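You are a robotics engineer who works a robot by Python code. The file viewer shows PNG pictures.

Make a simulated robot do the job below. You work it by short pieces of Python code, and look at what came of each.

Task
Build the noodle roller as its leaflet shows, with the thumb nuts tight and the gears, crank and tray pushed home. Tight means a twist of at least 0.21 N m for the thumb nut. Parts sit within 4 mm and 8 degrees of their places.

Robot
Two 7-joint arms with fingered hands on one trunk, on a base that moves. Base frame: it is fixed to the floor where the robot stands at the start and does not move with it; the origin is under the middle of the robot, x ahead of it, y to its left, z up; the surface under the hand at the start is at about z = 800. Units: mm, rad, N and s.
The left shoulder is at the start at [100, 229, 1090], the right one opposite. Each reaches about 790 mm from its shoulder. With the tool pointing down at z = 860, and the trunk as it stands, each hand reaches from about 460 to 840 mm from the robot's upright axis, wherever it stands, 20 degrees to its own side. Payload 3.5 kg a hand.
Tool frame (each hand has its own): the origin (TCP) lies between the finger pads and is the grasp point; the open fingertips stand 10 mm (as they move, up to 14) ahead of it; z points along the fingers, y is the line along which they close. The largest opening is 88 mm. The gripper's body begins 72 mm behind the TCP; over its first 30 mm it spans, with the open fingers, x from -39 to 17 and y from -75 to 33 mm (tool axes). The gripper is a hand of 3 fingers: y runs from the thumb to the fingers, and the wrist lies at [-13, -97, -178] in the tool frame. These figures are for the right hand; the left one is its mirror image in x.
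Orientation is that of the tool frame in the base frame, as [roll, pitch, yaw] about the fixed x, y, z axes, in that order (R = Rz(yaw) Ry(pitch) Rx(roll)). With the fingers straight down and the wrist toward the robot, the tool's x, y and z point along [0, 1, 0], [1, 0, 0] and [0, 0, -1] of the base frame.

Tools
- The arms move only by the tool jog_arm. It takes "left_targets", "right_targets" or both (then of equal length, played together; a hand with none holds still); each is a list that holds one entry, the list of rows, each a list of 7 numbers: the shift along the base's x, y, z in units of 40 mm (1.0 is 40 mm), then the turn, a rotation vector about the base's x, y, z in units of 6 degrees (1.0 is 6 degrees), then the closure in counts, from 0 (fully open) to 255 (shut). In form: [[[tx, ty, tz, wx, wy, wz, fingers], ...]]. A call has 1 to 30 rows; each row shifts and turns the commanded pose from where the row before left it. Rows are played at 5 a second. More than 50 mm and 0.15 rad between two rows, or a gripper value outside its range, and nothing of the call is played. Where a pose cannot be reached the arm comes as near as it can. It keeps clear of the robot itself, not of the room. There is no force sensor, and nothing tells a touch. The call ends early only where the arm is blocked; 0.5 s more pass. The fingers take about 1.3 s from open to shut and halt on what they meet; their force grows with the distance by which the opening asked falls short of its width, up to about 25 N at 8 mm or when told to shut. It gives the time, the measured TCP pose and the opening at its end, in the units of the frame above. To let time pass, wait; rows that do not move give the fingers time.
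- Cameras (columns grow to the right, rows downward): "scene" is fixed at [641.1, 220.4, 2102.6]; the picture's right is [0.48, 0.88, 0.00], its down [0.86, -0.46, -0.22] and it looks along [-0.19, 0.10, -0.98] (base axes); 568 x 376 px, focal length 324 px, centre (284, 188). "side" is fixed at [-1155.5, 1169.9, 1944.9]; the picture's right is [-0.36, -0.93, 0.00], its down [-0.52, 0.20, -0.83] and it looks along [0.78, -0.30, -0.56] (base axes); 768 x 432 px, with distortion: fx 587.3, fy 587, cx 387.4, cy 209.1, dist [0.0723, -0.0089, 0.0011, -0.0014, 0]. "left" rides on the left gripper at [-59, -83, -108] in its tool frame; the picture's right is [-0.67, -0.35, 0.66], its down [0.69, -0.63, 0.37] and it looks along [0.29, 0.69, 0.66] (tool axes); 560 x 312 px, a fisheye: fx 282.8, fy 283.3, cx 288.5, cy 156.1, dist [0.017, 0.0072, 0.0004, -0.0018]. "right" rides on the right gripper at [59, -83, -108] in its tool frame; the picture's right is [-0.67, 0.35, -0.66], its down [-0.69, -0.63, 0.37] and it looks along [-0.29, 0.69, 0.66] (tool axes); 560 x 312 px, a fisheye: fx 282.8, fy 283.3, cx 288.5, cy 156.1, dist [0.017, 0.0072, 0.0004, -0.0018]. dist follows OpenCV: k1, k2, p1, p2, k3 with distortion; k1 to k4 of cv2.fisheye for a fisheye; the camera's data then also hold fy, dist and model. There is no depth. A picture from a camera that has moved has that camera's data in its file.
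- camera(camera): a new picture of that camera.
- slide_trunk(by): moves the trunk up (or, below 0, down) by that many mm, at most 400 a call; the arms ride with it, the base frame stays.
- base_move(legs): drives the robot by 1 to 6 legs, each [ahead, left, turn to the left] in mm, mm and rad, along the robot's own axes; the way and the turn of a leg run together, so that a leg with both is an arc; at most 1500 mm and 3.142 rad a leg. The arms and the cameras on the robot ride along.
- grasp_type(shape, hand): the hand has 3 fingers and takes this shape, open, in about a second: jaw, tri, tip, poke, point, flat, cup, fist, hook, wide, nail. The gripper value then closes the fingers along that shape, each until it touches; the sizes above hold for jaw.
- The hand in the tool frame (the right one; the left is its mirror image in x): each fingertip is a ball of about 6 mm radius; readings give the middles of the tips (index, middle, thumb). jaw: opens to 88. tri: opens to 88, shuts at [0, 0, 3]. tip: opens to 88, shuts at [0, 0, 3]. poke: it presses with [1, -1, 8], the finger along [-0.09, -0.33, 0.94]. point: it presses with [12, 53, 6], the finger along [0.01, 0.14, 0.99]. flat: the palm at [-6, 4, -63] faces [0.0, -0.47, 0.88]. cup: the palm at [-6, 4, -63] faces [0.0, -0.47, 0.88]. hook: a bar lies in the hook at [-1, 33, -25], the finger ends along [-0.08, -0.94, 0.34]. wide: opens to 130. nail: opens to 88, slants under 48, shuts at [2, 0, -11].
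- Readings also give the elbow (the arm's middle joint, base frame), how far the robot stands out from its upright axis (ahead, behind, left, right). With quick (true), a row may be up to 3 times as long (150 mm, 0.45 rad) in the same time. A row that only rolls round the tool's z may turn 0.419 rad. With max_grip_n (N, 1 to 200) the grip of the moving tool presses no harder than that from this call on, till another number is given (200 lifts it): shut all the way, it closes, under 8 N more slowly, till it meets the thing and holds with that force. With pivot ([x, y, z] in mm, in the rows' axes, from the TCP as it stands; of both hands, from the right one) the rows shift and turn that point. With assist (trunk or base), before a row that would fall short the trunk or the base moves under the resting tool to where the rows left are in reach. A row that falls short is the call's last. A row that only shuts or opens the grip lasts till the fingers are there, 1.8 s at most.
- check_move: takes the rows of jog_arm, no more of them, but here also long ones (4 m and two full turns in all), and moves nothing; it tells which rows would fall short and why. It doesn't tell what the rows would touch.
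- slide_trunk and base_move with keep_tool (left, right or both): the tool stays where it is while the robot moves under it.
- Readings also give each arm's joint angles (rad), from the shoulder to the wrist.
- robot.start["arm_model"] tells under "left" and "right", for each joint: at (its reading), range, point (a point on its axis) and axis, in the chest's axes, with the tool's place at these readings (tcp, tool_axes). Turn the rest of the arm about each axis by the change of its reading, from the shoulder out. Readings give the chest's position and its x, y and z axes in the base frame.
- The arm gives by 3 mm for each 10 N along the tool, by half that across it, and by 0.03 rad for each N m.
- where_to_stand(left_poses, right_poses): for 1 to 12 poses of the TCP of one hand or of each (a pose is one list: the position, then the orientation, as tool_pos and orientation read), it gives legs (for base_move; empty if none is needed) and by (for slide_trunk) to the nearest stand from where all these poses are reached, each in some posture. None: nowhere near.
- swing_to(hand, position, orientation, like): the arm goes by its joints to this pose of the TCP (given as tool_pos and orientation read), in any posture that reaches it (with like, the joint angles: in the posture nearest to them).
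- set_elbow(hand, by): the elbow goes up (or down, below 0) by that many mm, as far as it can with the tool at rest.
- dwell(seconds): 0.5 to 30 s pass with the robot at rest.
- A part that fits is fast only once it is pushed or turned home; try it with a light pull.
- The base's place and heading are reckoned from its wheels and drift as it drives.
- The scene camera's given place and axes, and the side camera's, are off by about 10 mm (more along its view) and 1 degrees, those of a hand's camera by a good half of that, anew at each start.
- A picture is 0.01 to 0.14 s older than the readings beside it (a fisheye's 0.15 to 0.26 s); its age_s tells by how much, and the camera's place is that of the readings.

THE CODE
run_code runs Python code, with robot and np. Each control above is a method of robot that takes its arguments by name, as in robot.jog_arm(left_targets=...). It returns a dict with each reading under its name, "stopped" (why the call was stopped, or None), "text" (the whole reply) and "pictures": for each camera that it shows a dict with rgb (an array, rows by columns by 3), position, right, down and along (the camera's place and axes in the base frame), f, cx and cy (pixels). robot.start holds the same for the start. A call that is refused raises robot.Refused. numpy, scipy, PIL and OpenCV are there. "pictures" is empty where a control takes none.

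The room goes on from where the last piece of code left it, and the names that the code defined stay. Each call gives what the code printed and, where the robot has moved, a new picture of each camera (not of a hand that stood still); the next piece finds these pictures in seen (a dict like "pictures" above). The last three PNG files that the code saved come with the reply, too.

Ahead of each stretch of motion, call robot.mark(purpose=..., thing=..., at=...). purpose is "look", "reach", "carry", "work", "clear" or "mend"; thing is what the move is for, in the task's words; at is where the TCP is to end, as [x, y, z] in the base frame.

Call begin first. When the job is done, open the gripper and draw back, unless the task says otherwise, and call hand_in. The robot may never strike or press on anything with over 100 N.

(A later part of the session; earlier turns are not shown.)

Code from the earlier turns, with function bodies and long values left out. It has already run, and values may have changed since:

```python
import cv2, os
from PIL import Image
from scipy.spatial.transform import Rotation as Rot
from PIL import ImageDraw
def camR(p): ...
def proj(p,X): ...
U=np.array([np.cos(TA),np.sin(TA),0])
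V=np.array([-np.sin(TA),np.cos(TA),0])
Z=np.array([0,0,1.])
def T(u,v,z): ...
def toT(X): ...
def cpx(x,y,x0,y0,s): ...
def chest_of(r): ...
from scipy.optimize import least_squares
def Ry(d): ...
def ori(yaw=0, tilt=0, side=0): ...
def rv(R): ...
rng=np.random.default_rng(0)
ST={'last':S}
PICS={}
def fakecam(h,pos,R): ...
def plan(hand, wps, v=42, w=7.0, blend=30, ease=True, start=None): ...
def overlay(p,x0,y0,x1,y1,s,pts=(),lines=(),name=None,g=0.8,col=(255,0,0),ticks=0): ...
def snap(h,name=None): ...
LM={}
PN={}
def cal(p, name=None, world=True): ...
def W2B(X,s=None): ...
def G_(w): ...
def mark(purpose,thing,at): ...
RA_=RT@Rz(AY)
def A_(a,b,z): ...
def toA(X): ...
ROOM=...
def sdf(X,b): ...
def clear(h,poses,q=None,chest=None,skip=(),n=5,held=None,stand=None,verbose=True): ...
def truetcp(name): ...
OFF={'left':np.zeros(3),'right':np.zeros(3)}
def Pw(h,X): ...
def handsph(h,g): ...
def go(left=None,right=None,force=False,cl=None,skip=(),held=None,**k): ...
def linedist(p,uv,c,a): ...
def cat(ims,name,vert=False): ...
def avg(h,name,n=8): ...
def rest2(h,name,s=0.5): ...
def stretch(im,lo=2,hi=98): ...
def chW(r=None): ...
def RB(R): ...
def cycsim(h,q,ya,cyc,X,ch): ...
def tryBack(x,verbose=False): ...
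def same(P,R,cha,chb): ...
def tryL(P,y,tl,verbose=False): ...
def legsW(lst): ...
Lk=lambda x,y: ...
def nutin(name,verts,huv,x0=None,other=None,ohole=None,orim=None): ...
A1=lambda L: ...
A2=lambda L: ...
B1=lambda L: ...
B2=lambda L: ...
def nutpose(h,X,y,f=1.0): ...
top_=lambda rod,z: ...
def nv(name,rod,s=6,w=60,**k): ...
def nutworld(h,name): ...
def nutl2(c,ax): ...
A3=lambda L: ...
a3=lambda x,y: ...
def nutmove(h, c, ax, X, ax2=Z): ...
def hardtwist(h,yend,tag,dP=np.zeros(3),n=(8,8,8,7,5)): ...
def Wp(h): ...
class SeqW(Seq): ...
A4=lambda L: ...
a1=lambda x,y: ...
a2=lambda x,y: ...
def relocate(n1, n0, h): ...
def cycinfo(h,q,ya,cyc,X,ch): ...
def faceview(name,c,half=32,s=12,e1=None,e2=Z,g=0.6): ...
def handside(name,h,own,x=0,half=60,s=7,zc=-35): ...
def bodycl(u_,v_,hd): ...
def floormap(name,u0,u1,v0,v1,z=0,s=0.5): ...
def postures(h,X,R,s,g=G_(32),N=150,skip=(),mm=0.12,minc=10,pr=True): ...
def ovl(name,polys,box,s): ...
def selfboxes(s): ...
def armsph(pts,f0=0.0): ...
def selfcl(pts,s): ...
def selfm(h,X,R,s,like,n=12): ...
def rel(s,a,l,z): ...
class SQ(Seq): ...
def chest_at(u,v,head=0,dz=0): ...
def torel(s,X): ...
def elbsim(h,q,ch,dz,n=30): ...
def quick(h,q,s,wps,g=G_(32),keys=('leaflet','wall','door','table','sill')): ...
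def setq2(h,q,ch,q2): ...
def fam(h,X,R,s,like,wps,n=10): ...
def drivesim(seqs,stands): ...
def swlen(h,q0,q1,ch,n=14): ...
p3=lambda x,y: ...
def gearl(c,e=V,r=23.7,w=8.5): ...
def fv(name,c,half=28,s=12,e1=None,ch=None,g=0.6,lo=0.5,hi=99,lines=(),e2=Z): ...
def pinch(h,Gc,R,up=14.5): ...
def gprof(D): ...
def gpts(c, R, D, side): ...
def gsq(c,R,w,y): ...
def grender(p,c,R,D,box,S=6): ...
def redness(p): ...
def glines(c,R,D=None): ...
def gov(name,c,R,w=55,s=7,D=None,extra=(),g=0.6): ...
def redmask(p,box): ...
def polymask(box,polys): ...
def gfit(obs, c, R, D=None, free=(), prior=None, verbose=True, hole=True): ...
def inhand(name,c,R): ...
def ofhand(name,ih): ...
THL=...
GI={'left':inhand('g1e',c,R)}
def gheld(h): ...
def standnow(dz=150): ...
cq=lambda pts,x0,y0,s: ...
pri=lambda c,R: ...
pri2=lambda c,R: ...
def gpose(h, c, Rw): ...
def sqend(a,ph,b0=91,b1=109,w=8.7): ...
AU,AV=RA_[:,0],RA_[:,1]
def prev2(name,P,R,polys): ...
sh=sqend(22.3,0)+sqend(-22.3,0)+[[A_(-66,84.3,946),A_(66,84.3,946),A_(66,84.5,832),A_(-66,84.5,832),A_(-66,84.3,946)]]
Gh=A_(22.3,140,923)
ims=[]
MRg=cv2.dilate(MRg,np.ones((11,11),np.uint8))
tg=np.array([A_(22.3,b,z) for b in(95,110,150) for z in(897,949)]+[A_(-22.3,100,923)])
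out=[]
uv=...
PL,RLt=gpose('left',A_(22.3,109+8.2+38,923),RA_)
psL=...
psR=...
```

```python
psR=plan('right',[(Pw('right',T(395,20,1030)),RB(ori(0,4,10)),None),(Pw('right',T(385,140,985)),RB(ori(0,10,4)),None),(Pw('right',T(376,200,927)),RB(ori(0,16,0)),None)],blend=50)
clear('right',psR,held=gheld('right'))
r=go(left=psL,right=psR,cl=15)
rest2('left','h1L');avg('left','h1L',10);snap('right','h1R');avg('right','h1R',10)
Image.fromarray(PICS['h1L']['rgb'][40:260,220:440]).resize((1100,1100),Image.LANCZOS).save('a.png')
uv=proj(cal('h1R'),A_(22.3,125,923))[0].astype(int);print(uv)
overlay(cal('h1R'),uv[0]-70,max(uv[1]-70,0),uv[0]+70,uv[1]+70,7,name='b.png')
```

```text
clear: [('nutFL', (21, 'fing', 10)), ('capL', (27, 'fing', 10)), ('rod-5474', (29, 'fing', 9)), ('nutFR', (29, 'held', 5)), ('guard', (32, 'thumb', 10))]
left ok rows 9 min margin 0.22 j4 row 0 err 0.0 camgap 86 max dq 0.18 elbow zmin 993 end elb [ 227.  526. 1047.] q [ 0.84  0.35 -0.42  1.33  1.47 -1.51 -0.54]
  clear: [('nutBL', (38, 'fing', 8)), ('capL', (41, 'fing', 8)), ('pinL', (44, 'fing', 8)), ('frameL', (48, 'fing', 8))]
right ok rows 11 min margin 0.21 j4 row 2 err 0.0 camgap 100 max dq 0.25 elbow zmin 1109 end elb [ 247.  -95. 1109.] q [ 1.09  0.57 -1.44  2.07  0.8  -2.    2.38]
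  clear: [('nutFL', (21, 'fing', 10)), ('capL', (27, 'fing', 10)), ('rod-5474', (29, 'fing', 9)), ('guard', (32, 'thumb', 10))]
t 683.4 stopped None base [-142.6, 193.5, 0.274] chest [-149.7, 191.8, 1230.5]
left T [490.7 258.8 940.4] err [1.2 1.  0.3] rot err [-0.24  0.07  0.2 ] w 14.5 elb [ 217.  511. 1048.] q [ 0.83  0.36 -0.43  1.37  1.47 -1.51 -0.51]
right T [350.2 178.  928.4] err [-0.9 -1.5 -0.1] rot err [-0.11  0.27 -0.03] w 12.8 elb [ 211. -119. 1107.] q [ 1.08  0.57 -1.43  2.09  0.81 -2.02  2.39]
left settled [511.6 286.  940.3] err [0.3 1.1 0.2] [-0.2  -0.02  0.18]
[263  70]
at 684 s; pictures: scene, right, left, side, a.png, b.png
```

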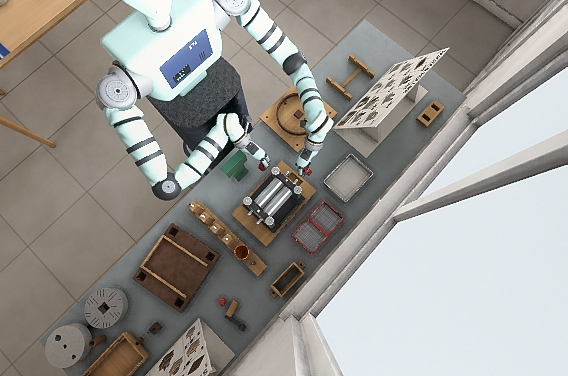

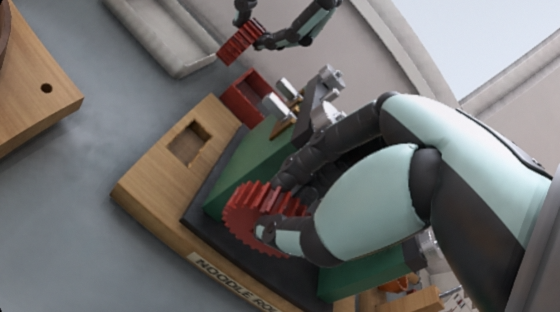

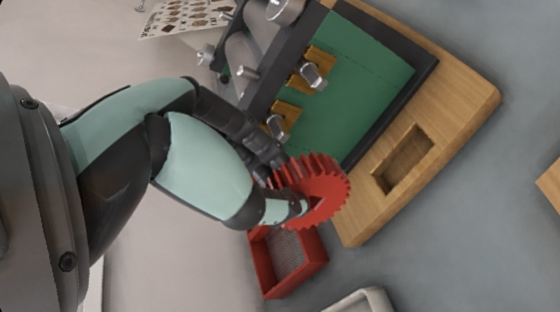

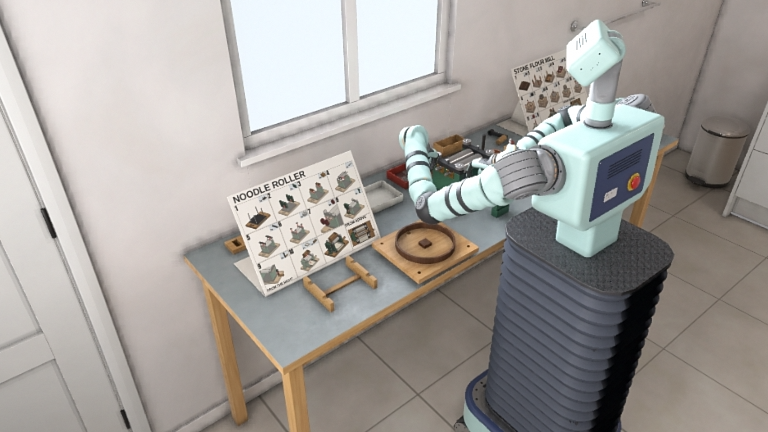

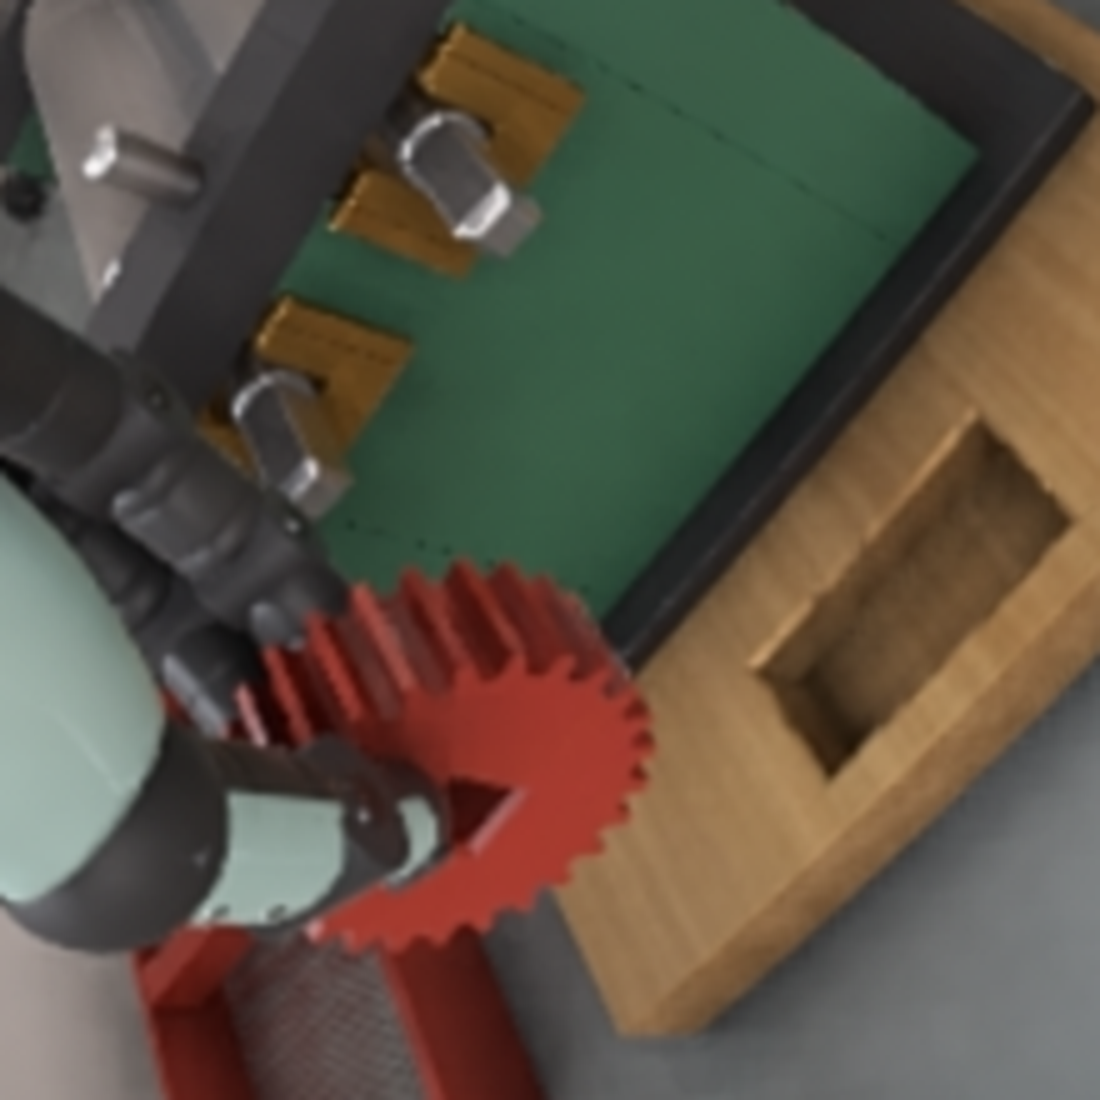

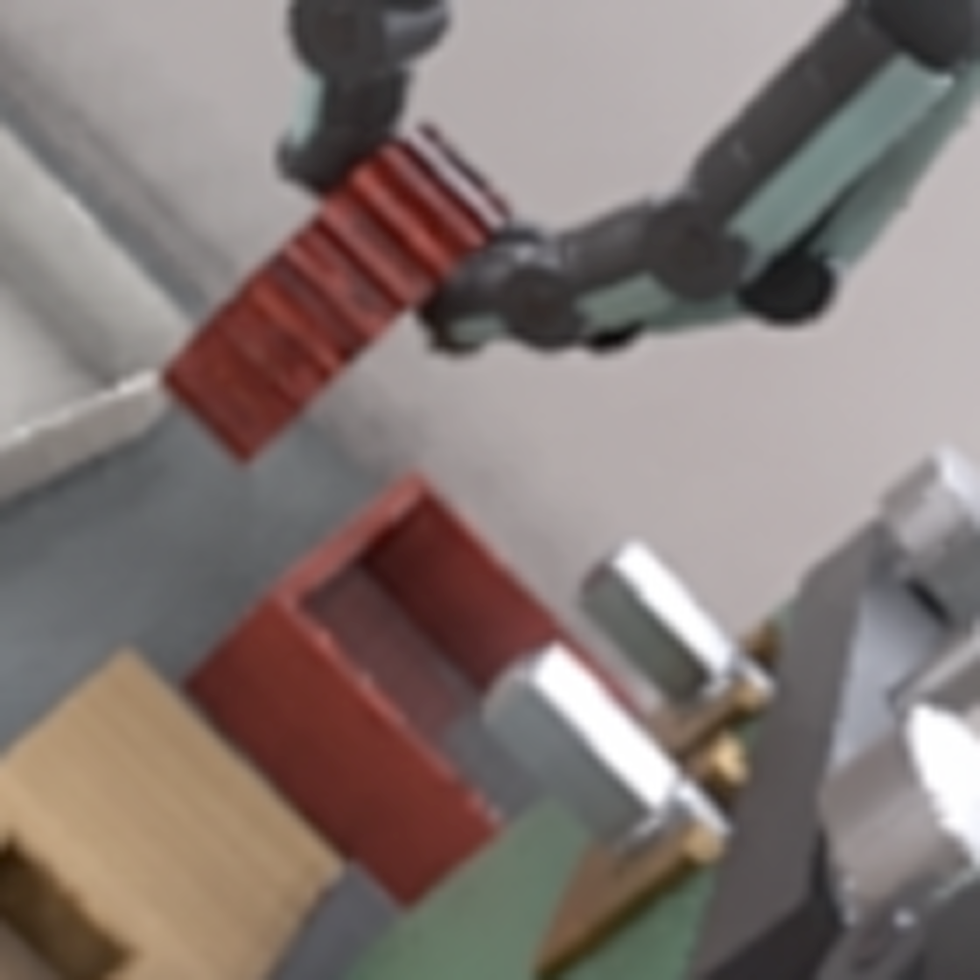

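```python
for k in ['wBL','wFL','kBL','kBR','kFR','kFL','ApFL','ApBL','ArFL','ArBL']: print(k,toA(LM[k]).round(1))
LM['pinL']=A_(0,74.5,961)
ks=['wBL','wFL','kBL','kBR','kFR','kFL','ApFL','ApBL','ArFL','ArBL','pinL']
overlay(cal('h1L'),190,0,510,260,5,pts={k:LM[k] for k in ks},lines=sqend(22.3,0)+sqend(-22.3,0),name='a.png',col=(0,255,0),g=0.7)
overlay(cal('h1R'),100,50,360,240,6,pts={k:LM[k] for k in ks},lines=sqend(22.3,0)+sqend(-22.3,0),name='b.png',col=(0,255,0),g=0.8)
```

```text
wBL [ 94.9 150.1 824.5]
wFL [-95.3 150.1 824.5]
kBL [ 29.7 140.6 824.5]
kBR [ 29.7 114.  824.5]
kFR [-31.3 114.  824.5]
kFL [-31.3 140.6 824.5]
ApFL [-84.3  94.2 831.7]
ApBL [ 84.2  94.3 831.7]
ArFL [-54.1  74.8 966.9]
ArBL [ 54.4  74.5 967.1]
at 684 s; pictures: a.png, b.png
```

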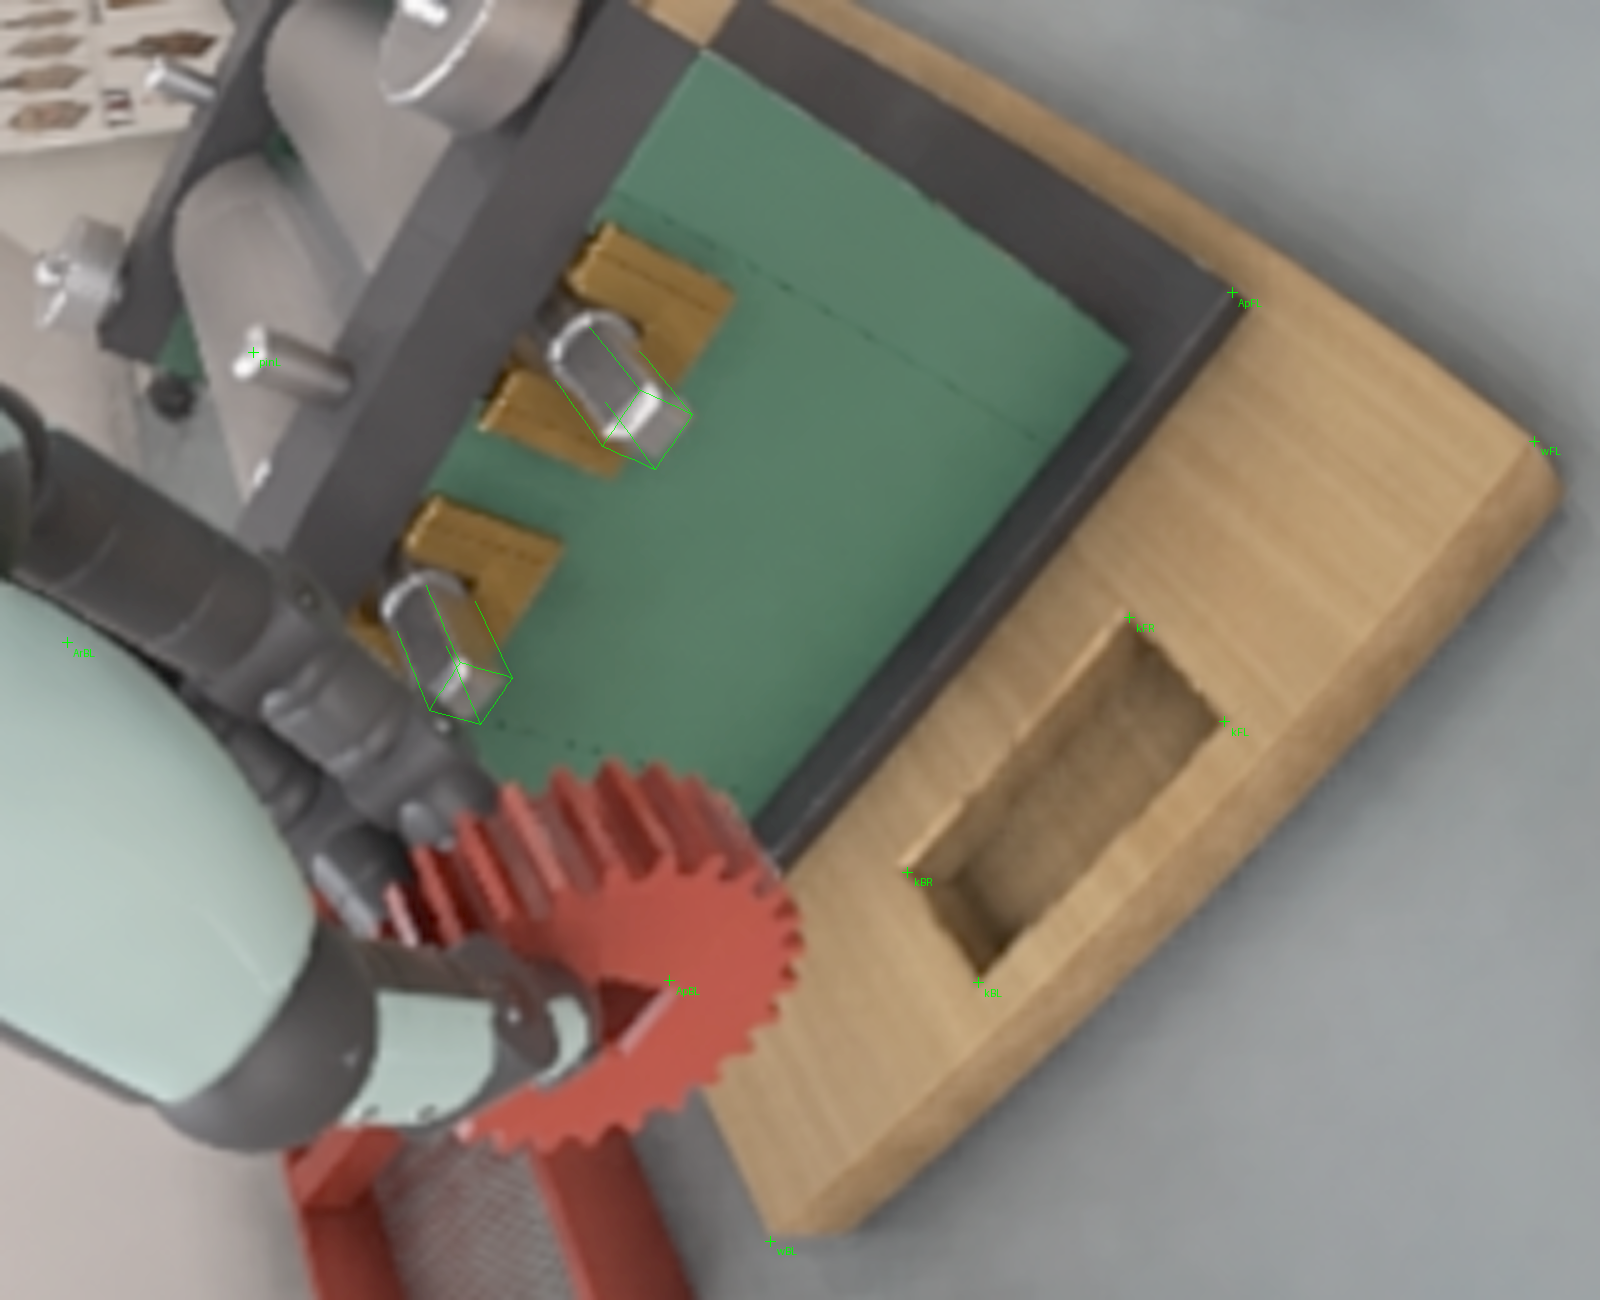

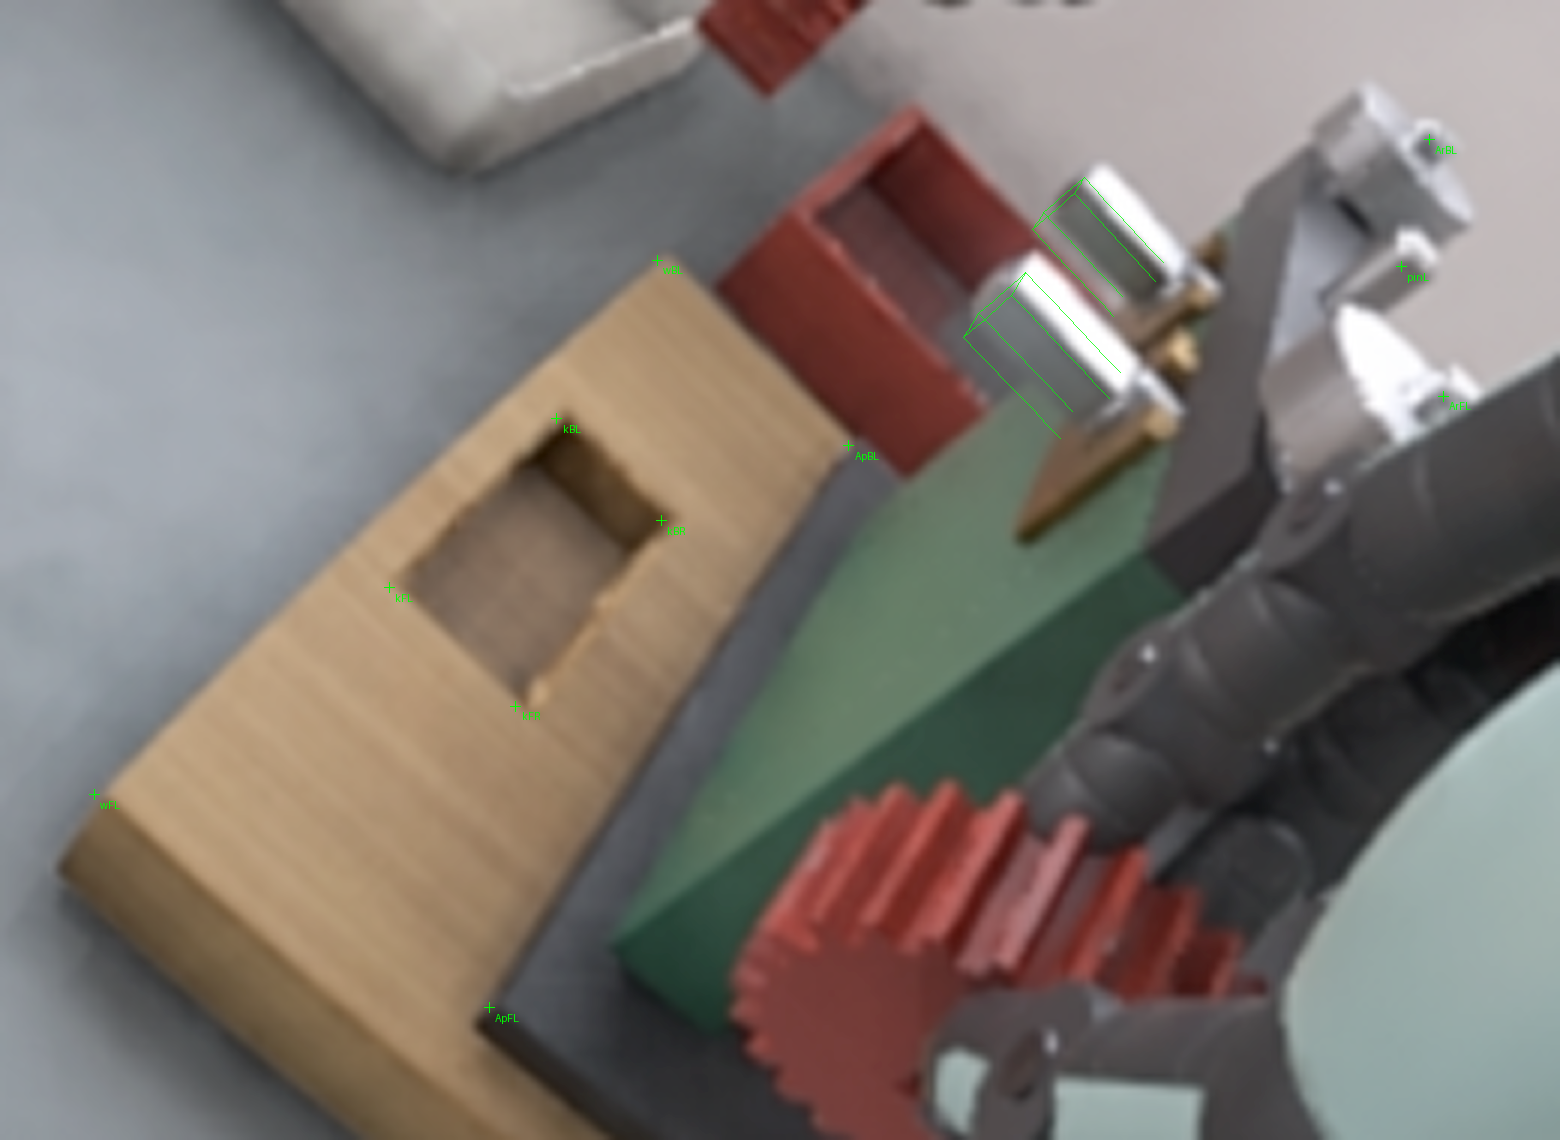

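```python
def bundle(obs,pri,sig=(2.0,0.005),verbose=True):
    # obs {pic:{key:uv}}, pri {key:(X,sigma)}
    ns=list(obs);ks=list(pri);X0=np.array([pri[k][0] for k in ks]);sg=np.array([pri[k][1] for k in ks])[:,None]
    def rs_(x):
        X=X0+x[6*len(ns):].reshape(-1,3);o=[]
        for i,n in enumerate(ns):
            PN[n]=x[6*i:6*i+6];p=cal(n);idx=[ks.index(k) for k in obs[n]]
            o+=[((proj(p,X[idx])-np.array(list(obs[n].values())))/0.45).ravel(),x[6*i:6*i+3]/sig[0],x[6*i+3:6*i+6]/sig[1]]
        return np.concatenate(o+[((X-X0)/sg).ravel()])
    s=least_squares(rs_,np.zeros(6*len(ns)+X0.size),x_scale=np.r_[np.tile([1,1,1,.003,.003,.003],len(ns)),np.ones(X0.size)],loss='soft_l1',f_scale=2);rs_(s.x)
    X=dict(zip(ks,X0+s.x[6*len(ns):].reshape(-1,3)))
    if verbose:
        for n in ns:
            e=proj(cal(n),np.array([X[k] for k in obs[n]]))-np.array(list(obs[n].values()));print(n,toT(PN[n][:3]).round(1),np.degrees(PN[n][3:]).round(2),'rms %.2f'%e.std(),{k:tuple(v.round(1)) for k,v in zip(obs[n],e) if np.abs(v).max()>0.7})
        print({k:toA(v).round(1) for k,v in X.items()})
    return X
cl_=lambda d,x0,y0,s:{k:cpx(*v,x0,y0,s) for k,v in d.items()}
oL=cl_(dict(wBL=(772,1232),wFL=(1531,442),kBL=(980,978),kBR=(902,868),kFR=(1128,614),kFL=(1226,719),ApFL=(1232,291),fb=(1130,353),ft=(705,50),pinL=(248,352),bF=(737,297),tF=(660,428),tR=(478,692)),190,0,5)
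oR=cl_(dict(wBL=(667,252),wFL=(104,795),kBL=(566,411),kBR=(674,517),kFR=(527,708),kFL=(398,584),ApFL=(497,1005),ApBL=(850,445),fb=(614,944),ft=(1143,552),bF=(1018,537),ArBL=(1432,135),pinL=(1420,243),ArFL=(1457,385),tF=(993,283),tR=(1068,190)),100,50,6)
pri={k:(LM[k],0.7) for k in ['wBL','wFL','kBL','kBR','kFR','kFL','ApFL','ApBL','ArFL','ArBL','pinL']}
pri.update(fb=(A_(-65.5,84.5,832),1.0),ft=(A_(-65.5,84.5,931),1.0),bF=(A_(-37,88,905),5),tF=(A_(-22.3,110,923),3),tR=(A_(22.3,110,923),3))
XB=bundle({'h1L':oL,'h1R':oR},pri)
c,R=ofhand('h1L',GI['left'])
occL=THL+[np.array([(240,225),(288,231),(305,228),(322,218),(340,250),(300,312),(240,312)]),np.array([(245,170),(262,178),(262,195),(245,200)])]
c1,R1,_=gfit([('h1L',occL)],c,R)
c2,R2,D2=gfit([('h1L',occL),('h1R',[np.array([(225,66),(260,62),(280,110),(215,110)])])],c1,R1)
print(toA(c1).round(2),toA(c2).round(2))
cat([gov('h1L',c2,R2,w=55,s=7),gov('h1R',c2,R2,w=35,s=11)],'a.png')
```

```text
h1L [-0.3  0.9  1.3] [-0.09  0.03 -0.11] rms 0.19 {}
h1R [-0.1  0.1 -1.7] [-0.23 -0.11  0.11] rms 0.24 {}
{'wBL': array([ 94.7, 149.9, 825.1]), 'wFL': array([-95.2, 149.9, 824. ]), 'kBL': array([ 29.7, 140.7, 824.8]), 'kBR': array([ 30.4, 113.4, 824.7]), 'kFR': array([-31.3, 113.4, 824.1]), 'kFL': array([-31.4, 140.7, 824.3]), 'ApFL': array([-84.6,  94.3, 831.6]), 'ApBL': array([ 83.8,  94.5, 830.8]), 'ArFL': array([-54.2,  74.8, 966.8]), 'ArBL': array([ 54.3,  74.5, 966.2]), 'pinL': array([  0.5,  75.1, 962.6]), 'fb': array([-65. ,  85.3, 832.9]), 'ft': array([-65.5,  84.4, 932.1]), 'bF': array([-38.7,  87.5, 908.3]), 'tF': array([-23.6, 111.4, 923.6]), 'tR': array([ 21.9, 109.8, 923.4])}
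gfit c [513.51 286.51 924.93] rot(u,v,z) [ 0.1 -2.7  4.8] sd [0.13 0.16 0.17 0.09 0.07 0.11] cost 20.5 {}
gfit c [514.16 285.72 923.97] rot(u,v,z) [ 0.7 -2.3  5.1] sd [0.04 0.05 0.06 0.06 0.06 0.07] cost 86.9 {}
[ 22.23 159.64 924.93] [ 22.87 158.85 923.97]
at 684 s; pictures: a.png
```

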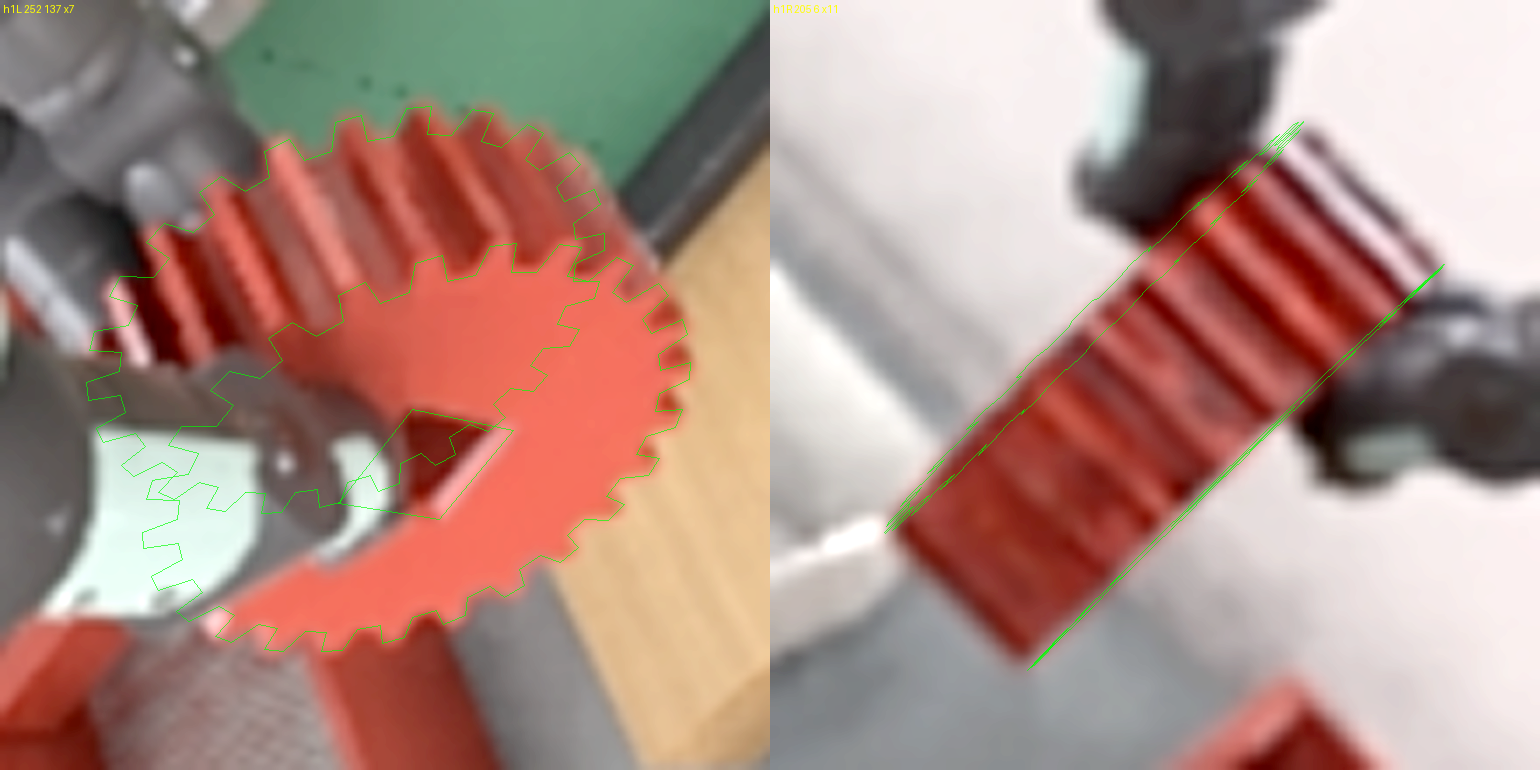

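```python
ih=inhand('h1L',c2,R2);print(ih[0].round(2),np.degrees(rv(ih[1]@GI['left'][1].T)).round(1))
def shaft(a,z,ph,b1=110,b0=91,w=8.7,ch=1.2,cl=1.6):
    Rq=RA_@Ry(ph);f=lambda w,b:[A_(a,b,z)+Rq@np.array([x*w/2,0,y*w/2]) for x,y in((1,1),(1,-1),(-1,-1),(-1,1),(1,1))]
    A0,A1,A2=f(w,b0),f(w,b1-cl),f(w-2*ch,b1)
    return [A2,A1]+[[A0[i],A1[i],A2[i]] for i in range(4)]
def zoom(name,X,w,s,lines=(),g=0.8,lo=0.3,hi=99.7,col=(0,255,0,150),pts=None):
    p=cal(name);uv=proj(p,X)[0];x0,y0=int(np.clip(uv[0]-w,0,560-2*w)),int(np.clip(uv[1]-w,0,312-2*w))
    im=stretch(overlay(p,x0,y0,x0+2*w,y0+2*w,s,g=g),lo,hi);d=ImageDraw.Draw(im,'RGBA');d.text((3,3),'%s %d %d x%d'%(name,x0,y0,s),fill=(255,255,0))
    f=lambda X:(proj(p,np.array(X))-[x0,y0]+.5)*s-.5
    for Lx in lines:
        Lx=np.array(Lx,float);dense=np.concatenate([np.linspace(Lx[i],Lx[i+1],4) for i in range(len(Lx)-1)]);d.line([tuple(a) for a in f(dense)],fill=col)
    for k,v in (pts or {}).items():
        a=f(v)[0];d.line([a[0]-5,a[1],a[0]+5,a[1]],fill=(255,0,0));d.line([a[0],a[1]-5,a[0],a[1]+5],fill=(255,0,0));d.text((a[0]+6,a[1]+4),str(k),fill=(255,0,0))
    return im
cat([zoom('h1L',A_(22.3,102,923),20,18,g=0.6),zoom('h1L',A_(-22.3,102,923),20,18,g=0.6)],'a.png')
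cat([zoom('h1R',A_(22.3,100,923),20,18,g=1.1),zoom('h1R',A_(-22.3,100,923),20,18,g=1.1)],'b.png')
```

```text
[-2.15  1.07 17.69] [ 1.7  2.4 -3.7]
at 684 s; pictures: a.png, b.png
```

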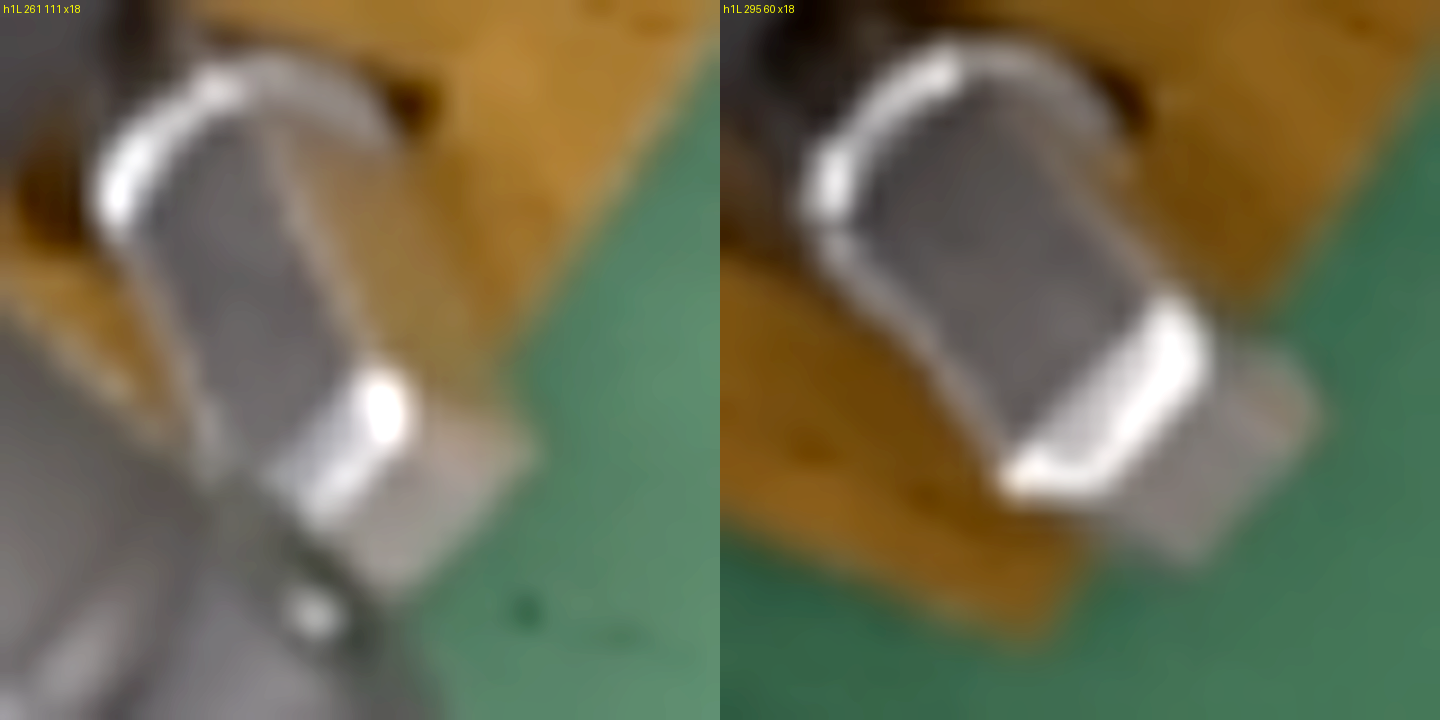

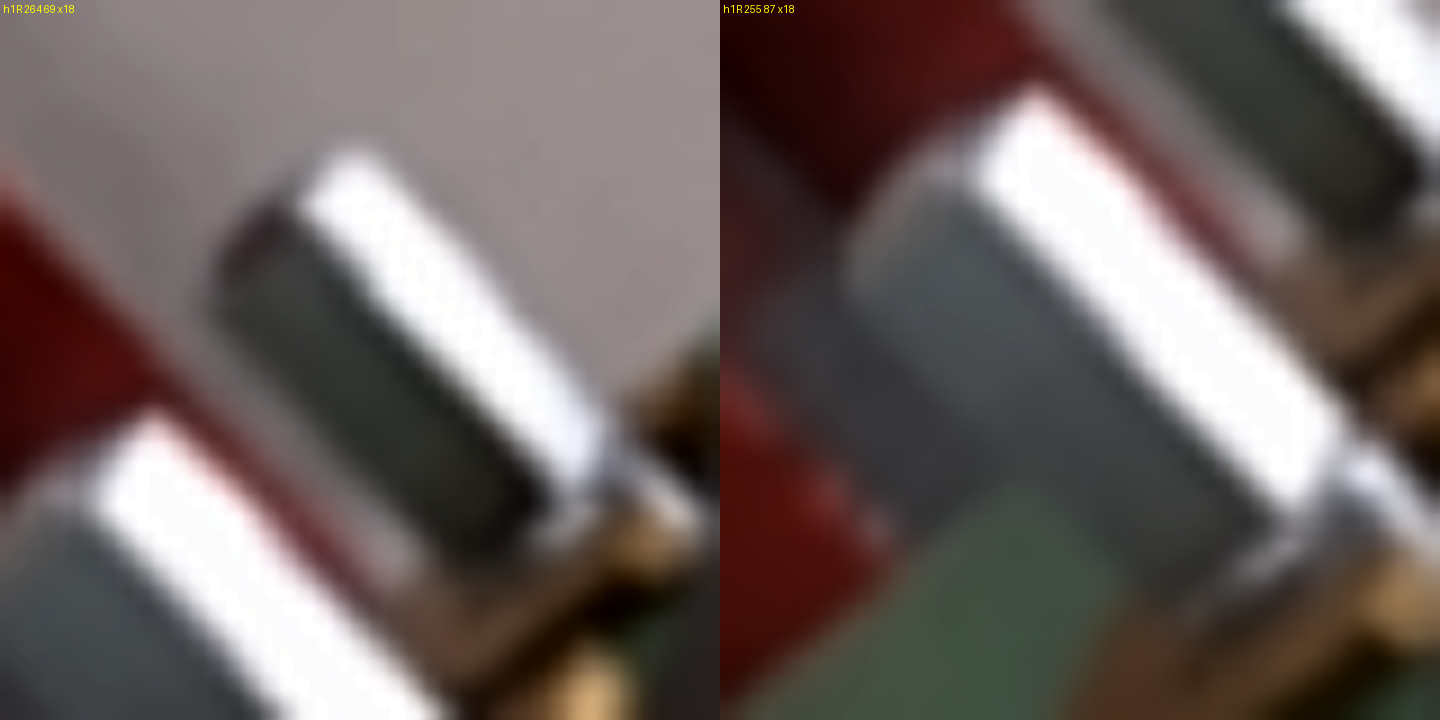

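```python
def sfit(a0,edges,corners):
    # edges: (pic,(sx,sz),[uv...]); corners: (pic,(sx,sz),uv)
    def rs_(x):
        a,z,ph,b1,w,we=x;Rq=RA_@Ry(ph);o=[]
        for n,(sx,sz),uv in edges:
            p=cal(n);c=A_(a,100,z)+Rq@np.array([sx*w/2,0,sz*w/2]);o+=list(linedist(p,np.array(uv),c,AV)/0.25)
        for n,(sx,sz),uv in corners:
            o+=list((proj(cal(n),A_(a,b1,z)+Rq@np.array([sx*we/2,0,sz*we/2]))[0]-uv)/0.6)
        return np.r_[o,(w-8.6)/0.3,(we-6.6)/0.5]
    s=least_squares(rs_,[a0,923,0,110,8.6,6.6],loss='soft_l1',f_scale=1.5);print(s.x.round(2),np.sqrt(np.diag(np.linalg.inv(s.jac.T@s.jac))).round(2),s.fun.round(1));return s.x
q1=lambda x,y:cpx(x,y,261,111,18);q2=lambda x,y:cpx(x,y,264,69,18);q3=lambda x,y:cpx(x-720,y,295,60,18);q4=lambda x,y:cpx(x-720,y,255,87,18)
SR=sfit(22.3,[('h1L',(1,1),[q1(132,258),q1(192,398)]),('h1L',(-1,1),[q1(272,170),q1(335,320)]),('h1R',(1,1),[q2(433,222),q2(553,370)]),('h1R',(-1,1),[q2(365,275),q2(505,435)]),('h1R',(-1,-1),[q2(260,390),q2(370,510)])],
 [('h1L',(-1,1),q1(400,415)),('h1L',(1,1),q1(312,512)),('h1L',(-1,-1),q1(530,458)),('h1L',(1,-1),q1(395,595))])
SF=sfit(-22.3,[('h1L',(1,1),[q3(905,330),q3(990,440)]),('h1L',(-1,1),[q3(1075,185),q3(1140,265)]),('h1R',(1,1),[q4(1125,185),q4(1265,350)]),('h1R',(-1,1),[q4(1063,277),q4(1203,437)]),('h1R',(-1,-1),[q4(920,370),q4(1060,540)])],
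 [('h1L',(-1,1),q3(1200,365)),('h1L',(1,1),q3(1095,485)),('h1L',(-1,-1),q3(1325,410)),('h1L',(1,-1),q3(1195,570))])
shl=lambda S:shaft(S[0],S[1],S[2],S[3],w=S[4],ch=(S[4]-S[5])/2)
cat([zoom('h1L',A_(22.3,102,923),20,18,g=0.6,lines=shl(SR)),zoom('h1L',A_(-22.3,102,923),20,18,g=0.6,lines=shl(SF))],'a.png')
cat([zoom('h1R',A_(22.3,100,923),20,18,g=1.1,lines=shl(SR)),zoom('h1R',A_(-22.3,100,923),20,18,g=1.1,lines=shl(SF))],'b.png')
```

```text
[ 23.98 923.47  -7.84 107.86   8.65   6.54] [0.38 0.22 1.89 0.62 0.16 0.37] [ 0.1  0.7  1.8  2.3  2.5  0.1  0.2  1.2  0.   0.5 -1.5 -0.2 -2.8  1.9 -1.9  1.1  1.3 -0.8  0.2 -0.1]
[-23.12 923.52  -7.08 110.61   8.54   6.23] [0.2  0.2  1.81 0.49 0.17 0.32] [ 0.4  0.3  0.9  0.9  1.8  0.3  0.1  1.5  1.8  1.3 -0.7 -0.6 -1.5  0.9 -1.   2.6  0.6  0.1 -0.2 -0.7]
at 684 s; pictures: a.png, b.png
```

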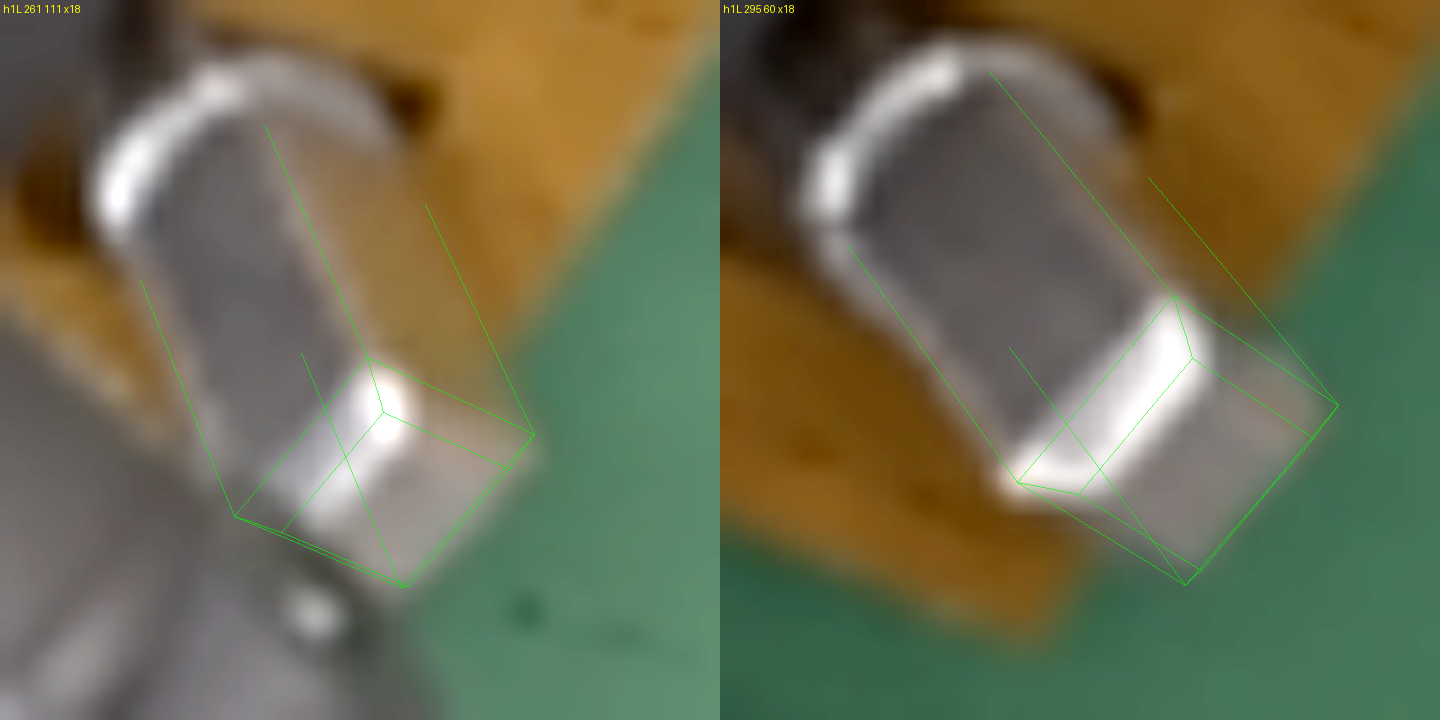

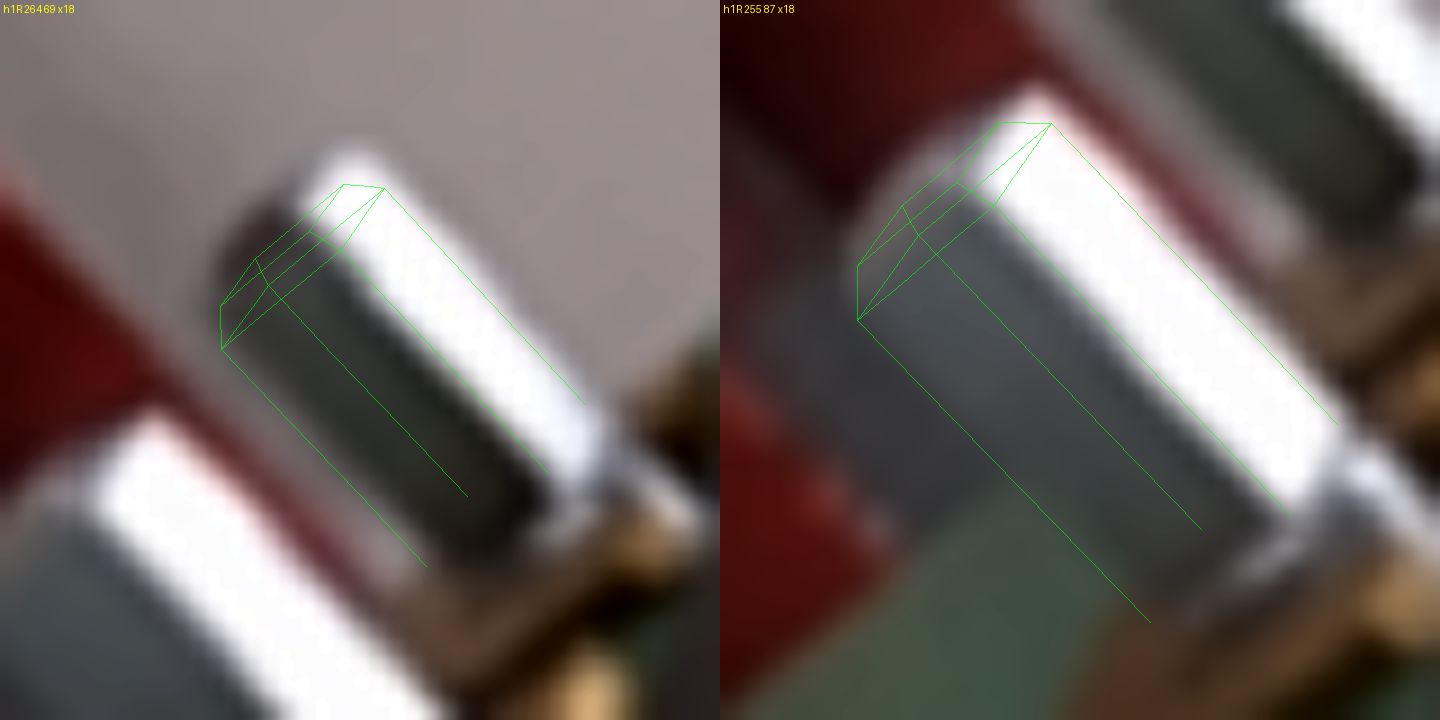

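```python
SR=sfit(22.3,[('h1L',(1,1),[q1(132,258),q1(192,398)]),('h1L',(-1,1),[q1(272,170),q1(335,320)]),('h1R',(1,1),[q2(433,222),q2(553,370)]),('h1R',(-1,1),[q2(365,275),q2(505,435)]),('h1R',(-1,-1),[q2(260,390),q2(370,510)])],
 [('h1L',(-1,1),q1(400,415)),('h1L',(1,1),q1(312,512)),('h1L',(-1,-1),q1(515,475)),('h1L',(1,-1),q1(405,585)),('h1R',(1,1),q2(325,165)),('h1R',(-1,-1),q2(212,280)),('h1R',(1,1),q2(325,165)),('h1R',(-1,-1),q2(212,280))])
SF=sfit(-22.3,[('h1L',(1,1),[q3(905,330),q3(990,440)]),('h1L',(-1,1),[q3(1075,185),q3(1140,265)]),('h1R',(1,1),[q4(1125,185),q4(1265,350)]),('h1R',(-1,1),[q4(1063,277),q4(1203,437)]),('h1R',(-1,-1),[q4(920,370),q4(1060,540)])],
 [('h1L',(-1,1),q3(1200,365)),('h1L',(1,1),q3(1095,485)),('h1L',(-1,-1),q3(1310,425)),('h1L',(1,-1),q3(1200,560)),('h1R',(1,1),q4(990,110)),('h1R',(-1,-1),q4(845,250)),('h1R',(1,1),q4(990,110)),('h1R',(-1,-1),q4(845,250))])
cat([fv('h1L',A_(S[0],S[3],S[1]),10,24,AU,g=0.6,hi=99.5,lines=shl(S)) for S in(SR,SF)],'a.png')
cat([fv('h1R',A_(S[0],100,S[1]),16,20,-AV,g=1.0,hi=99.5,lines=shl(S)) for S in(SR,SF)],'b.png')
cat([fv('h1L',A_(S[0],100,S[1]+4.3),16,20,AU,e2=-AV,g=0.6,hi=99.5,lines=shl(S)) for S in(SR,SF)],'c.png')
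```

```text
[ 23.48 923.79  -8.15 108.98   8.7    6.12] [0.29 0.19 1.93 0.27 0.16 0.27] [ 0.4  0.3  2.6  3.1  1.7  0.9  0.3  1.7  0.3  0.8 -0.7  0.9 -1.5  2.3 -0.4  0.3  0.9  0.3  0.2  0.6 -0.   0.5  0.2  0.6 -0.   0.5  0.3 -1. ]
[-23.23 923.71  -7.37 111.2    8.51   6.02] [0.19 0.16 1.76 0.21 0.17 0.23] [ 0.6  0.1  1.1  1.1  1.3  0.8  0.3  1.9  1.2  1.8 -0.2  0.  -0.8  1.1  0.4  1.7  0.4  1.1  0.   0.3  0.7  0.2  0.   0.3  0.7  0.2 -0.3 -1.2]
at 684 s; pictures: a.png, b.png, c.png
```

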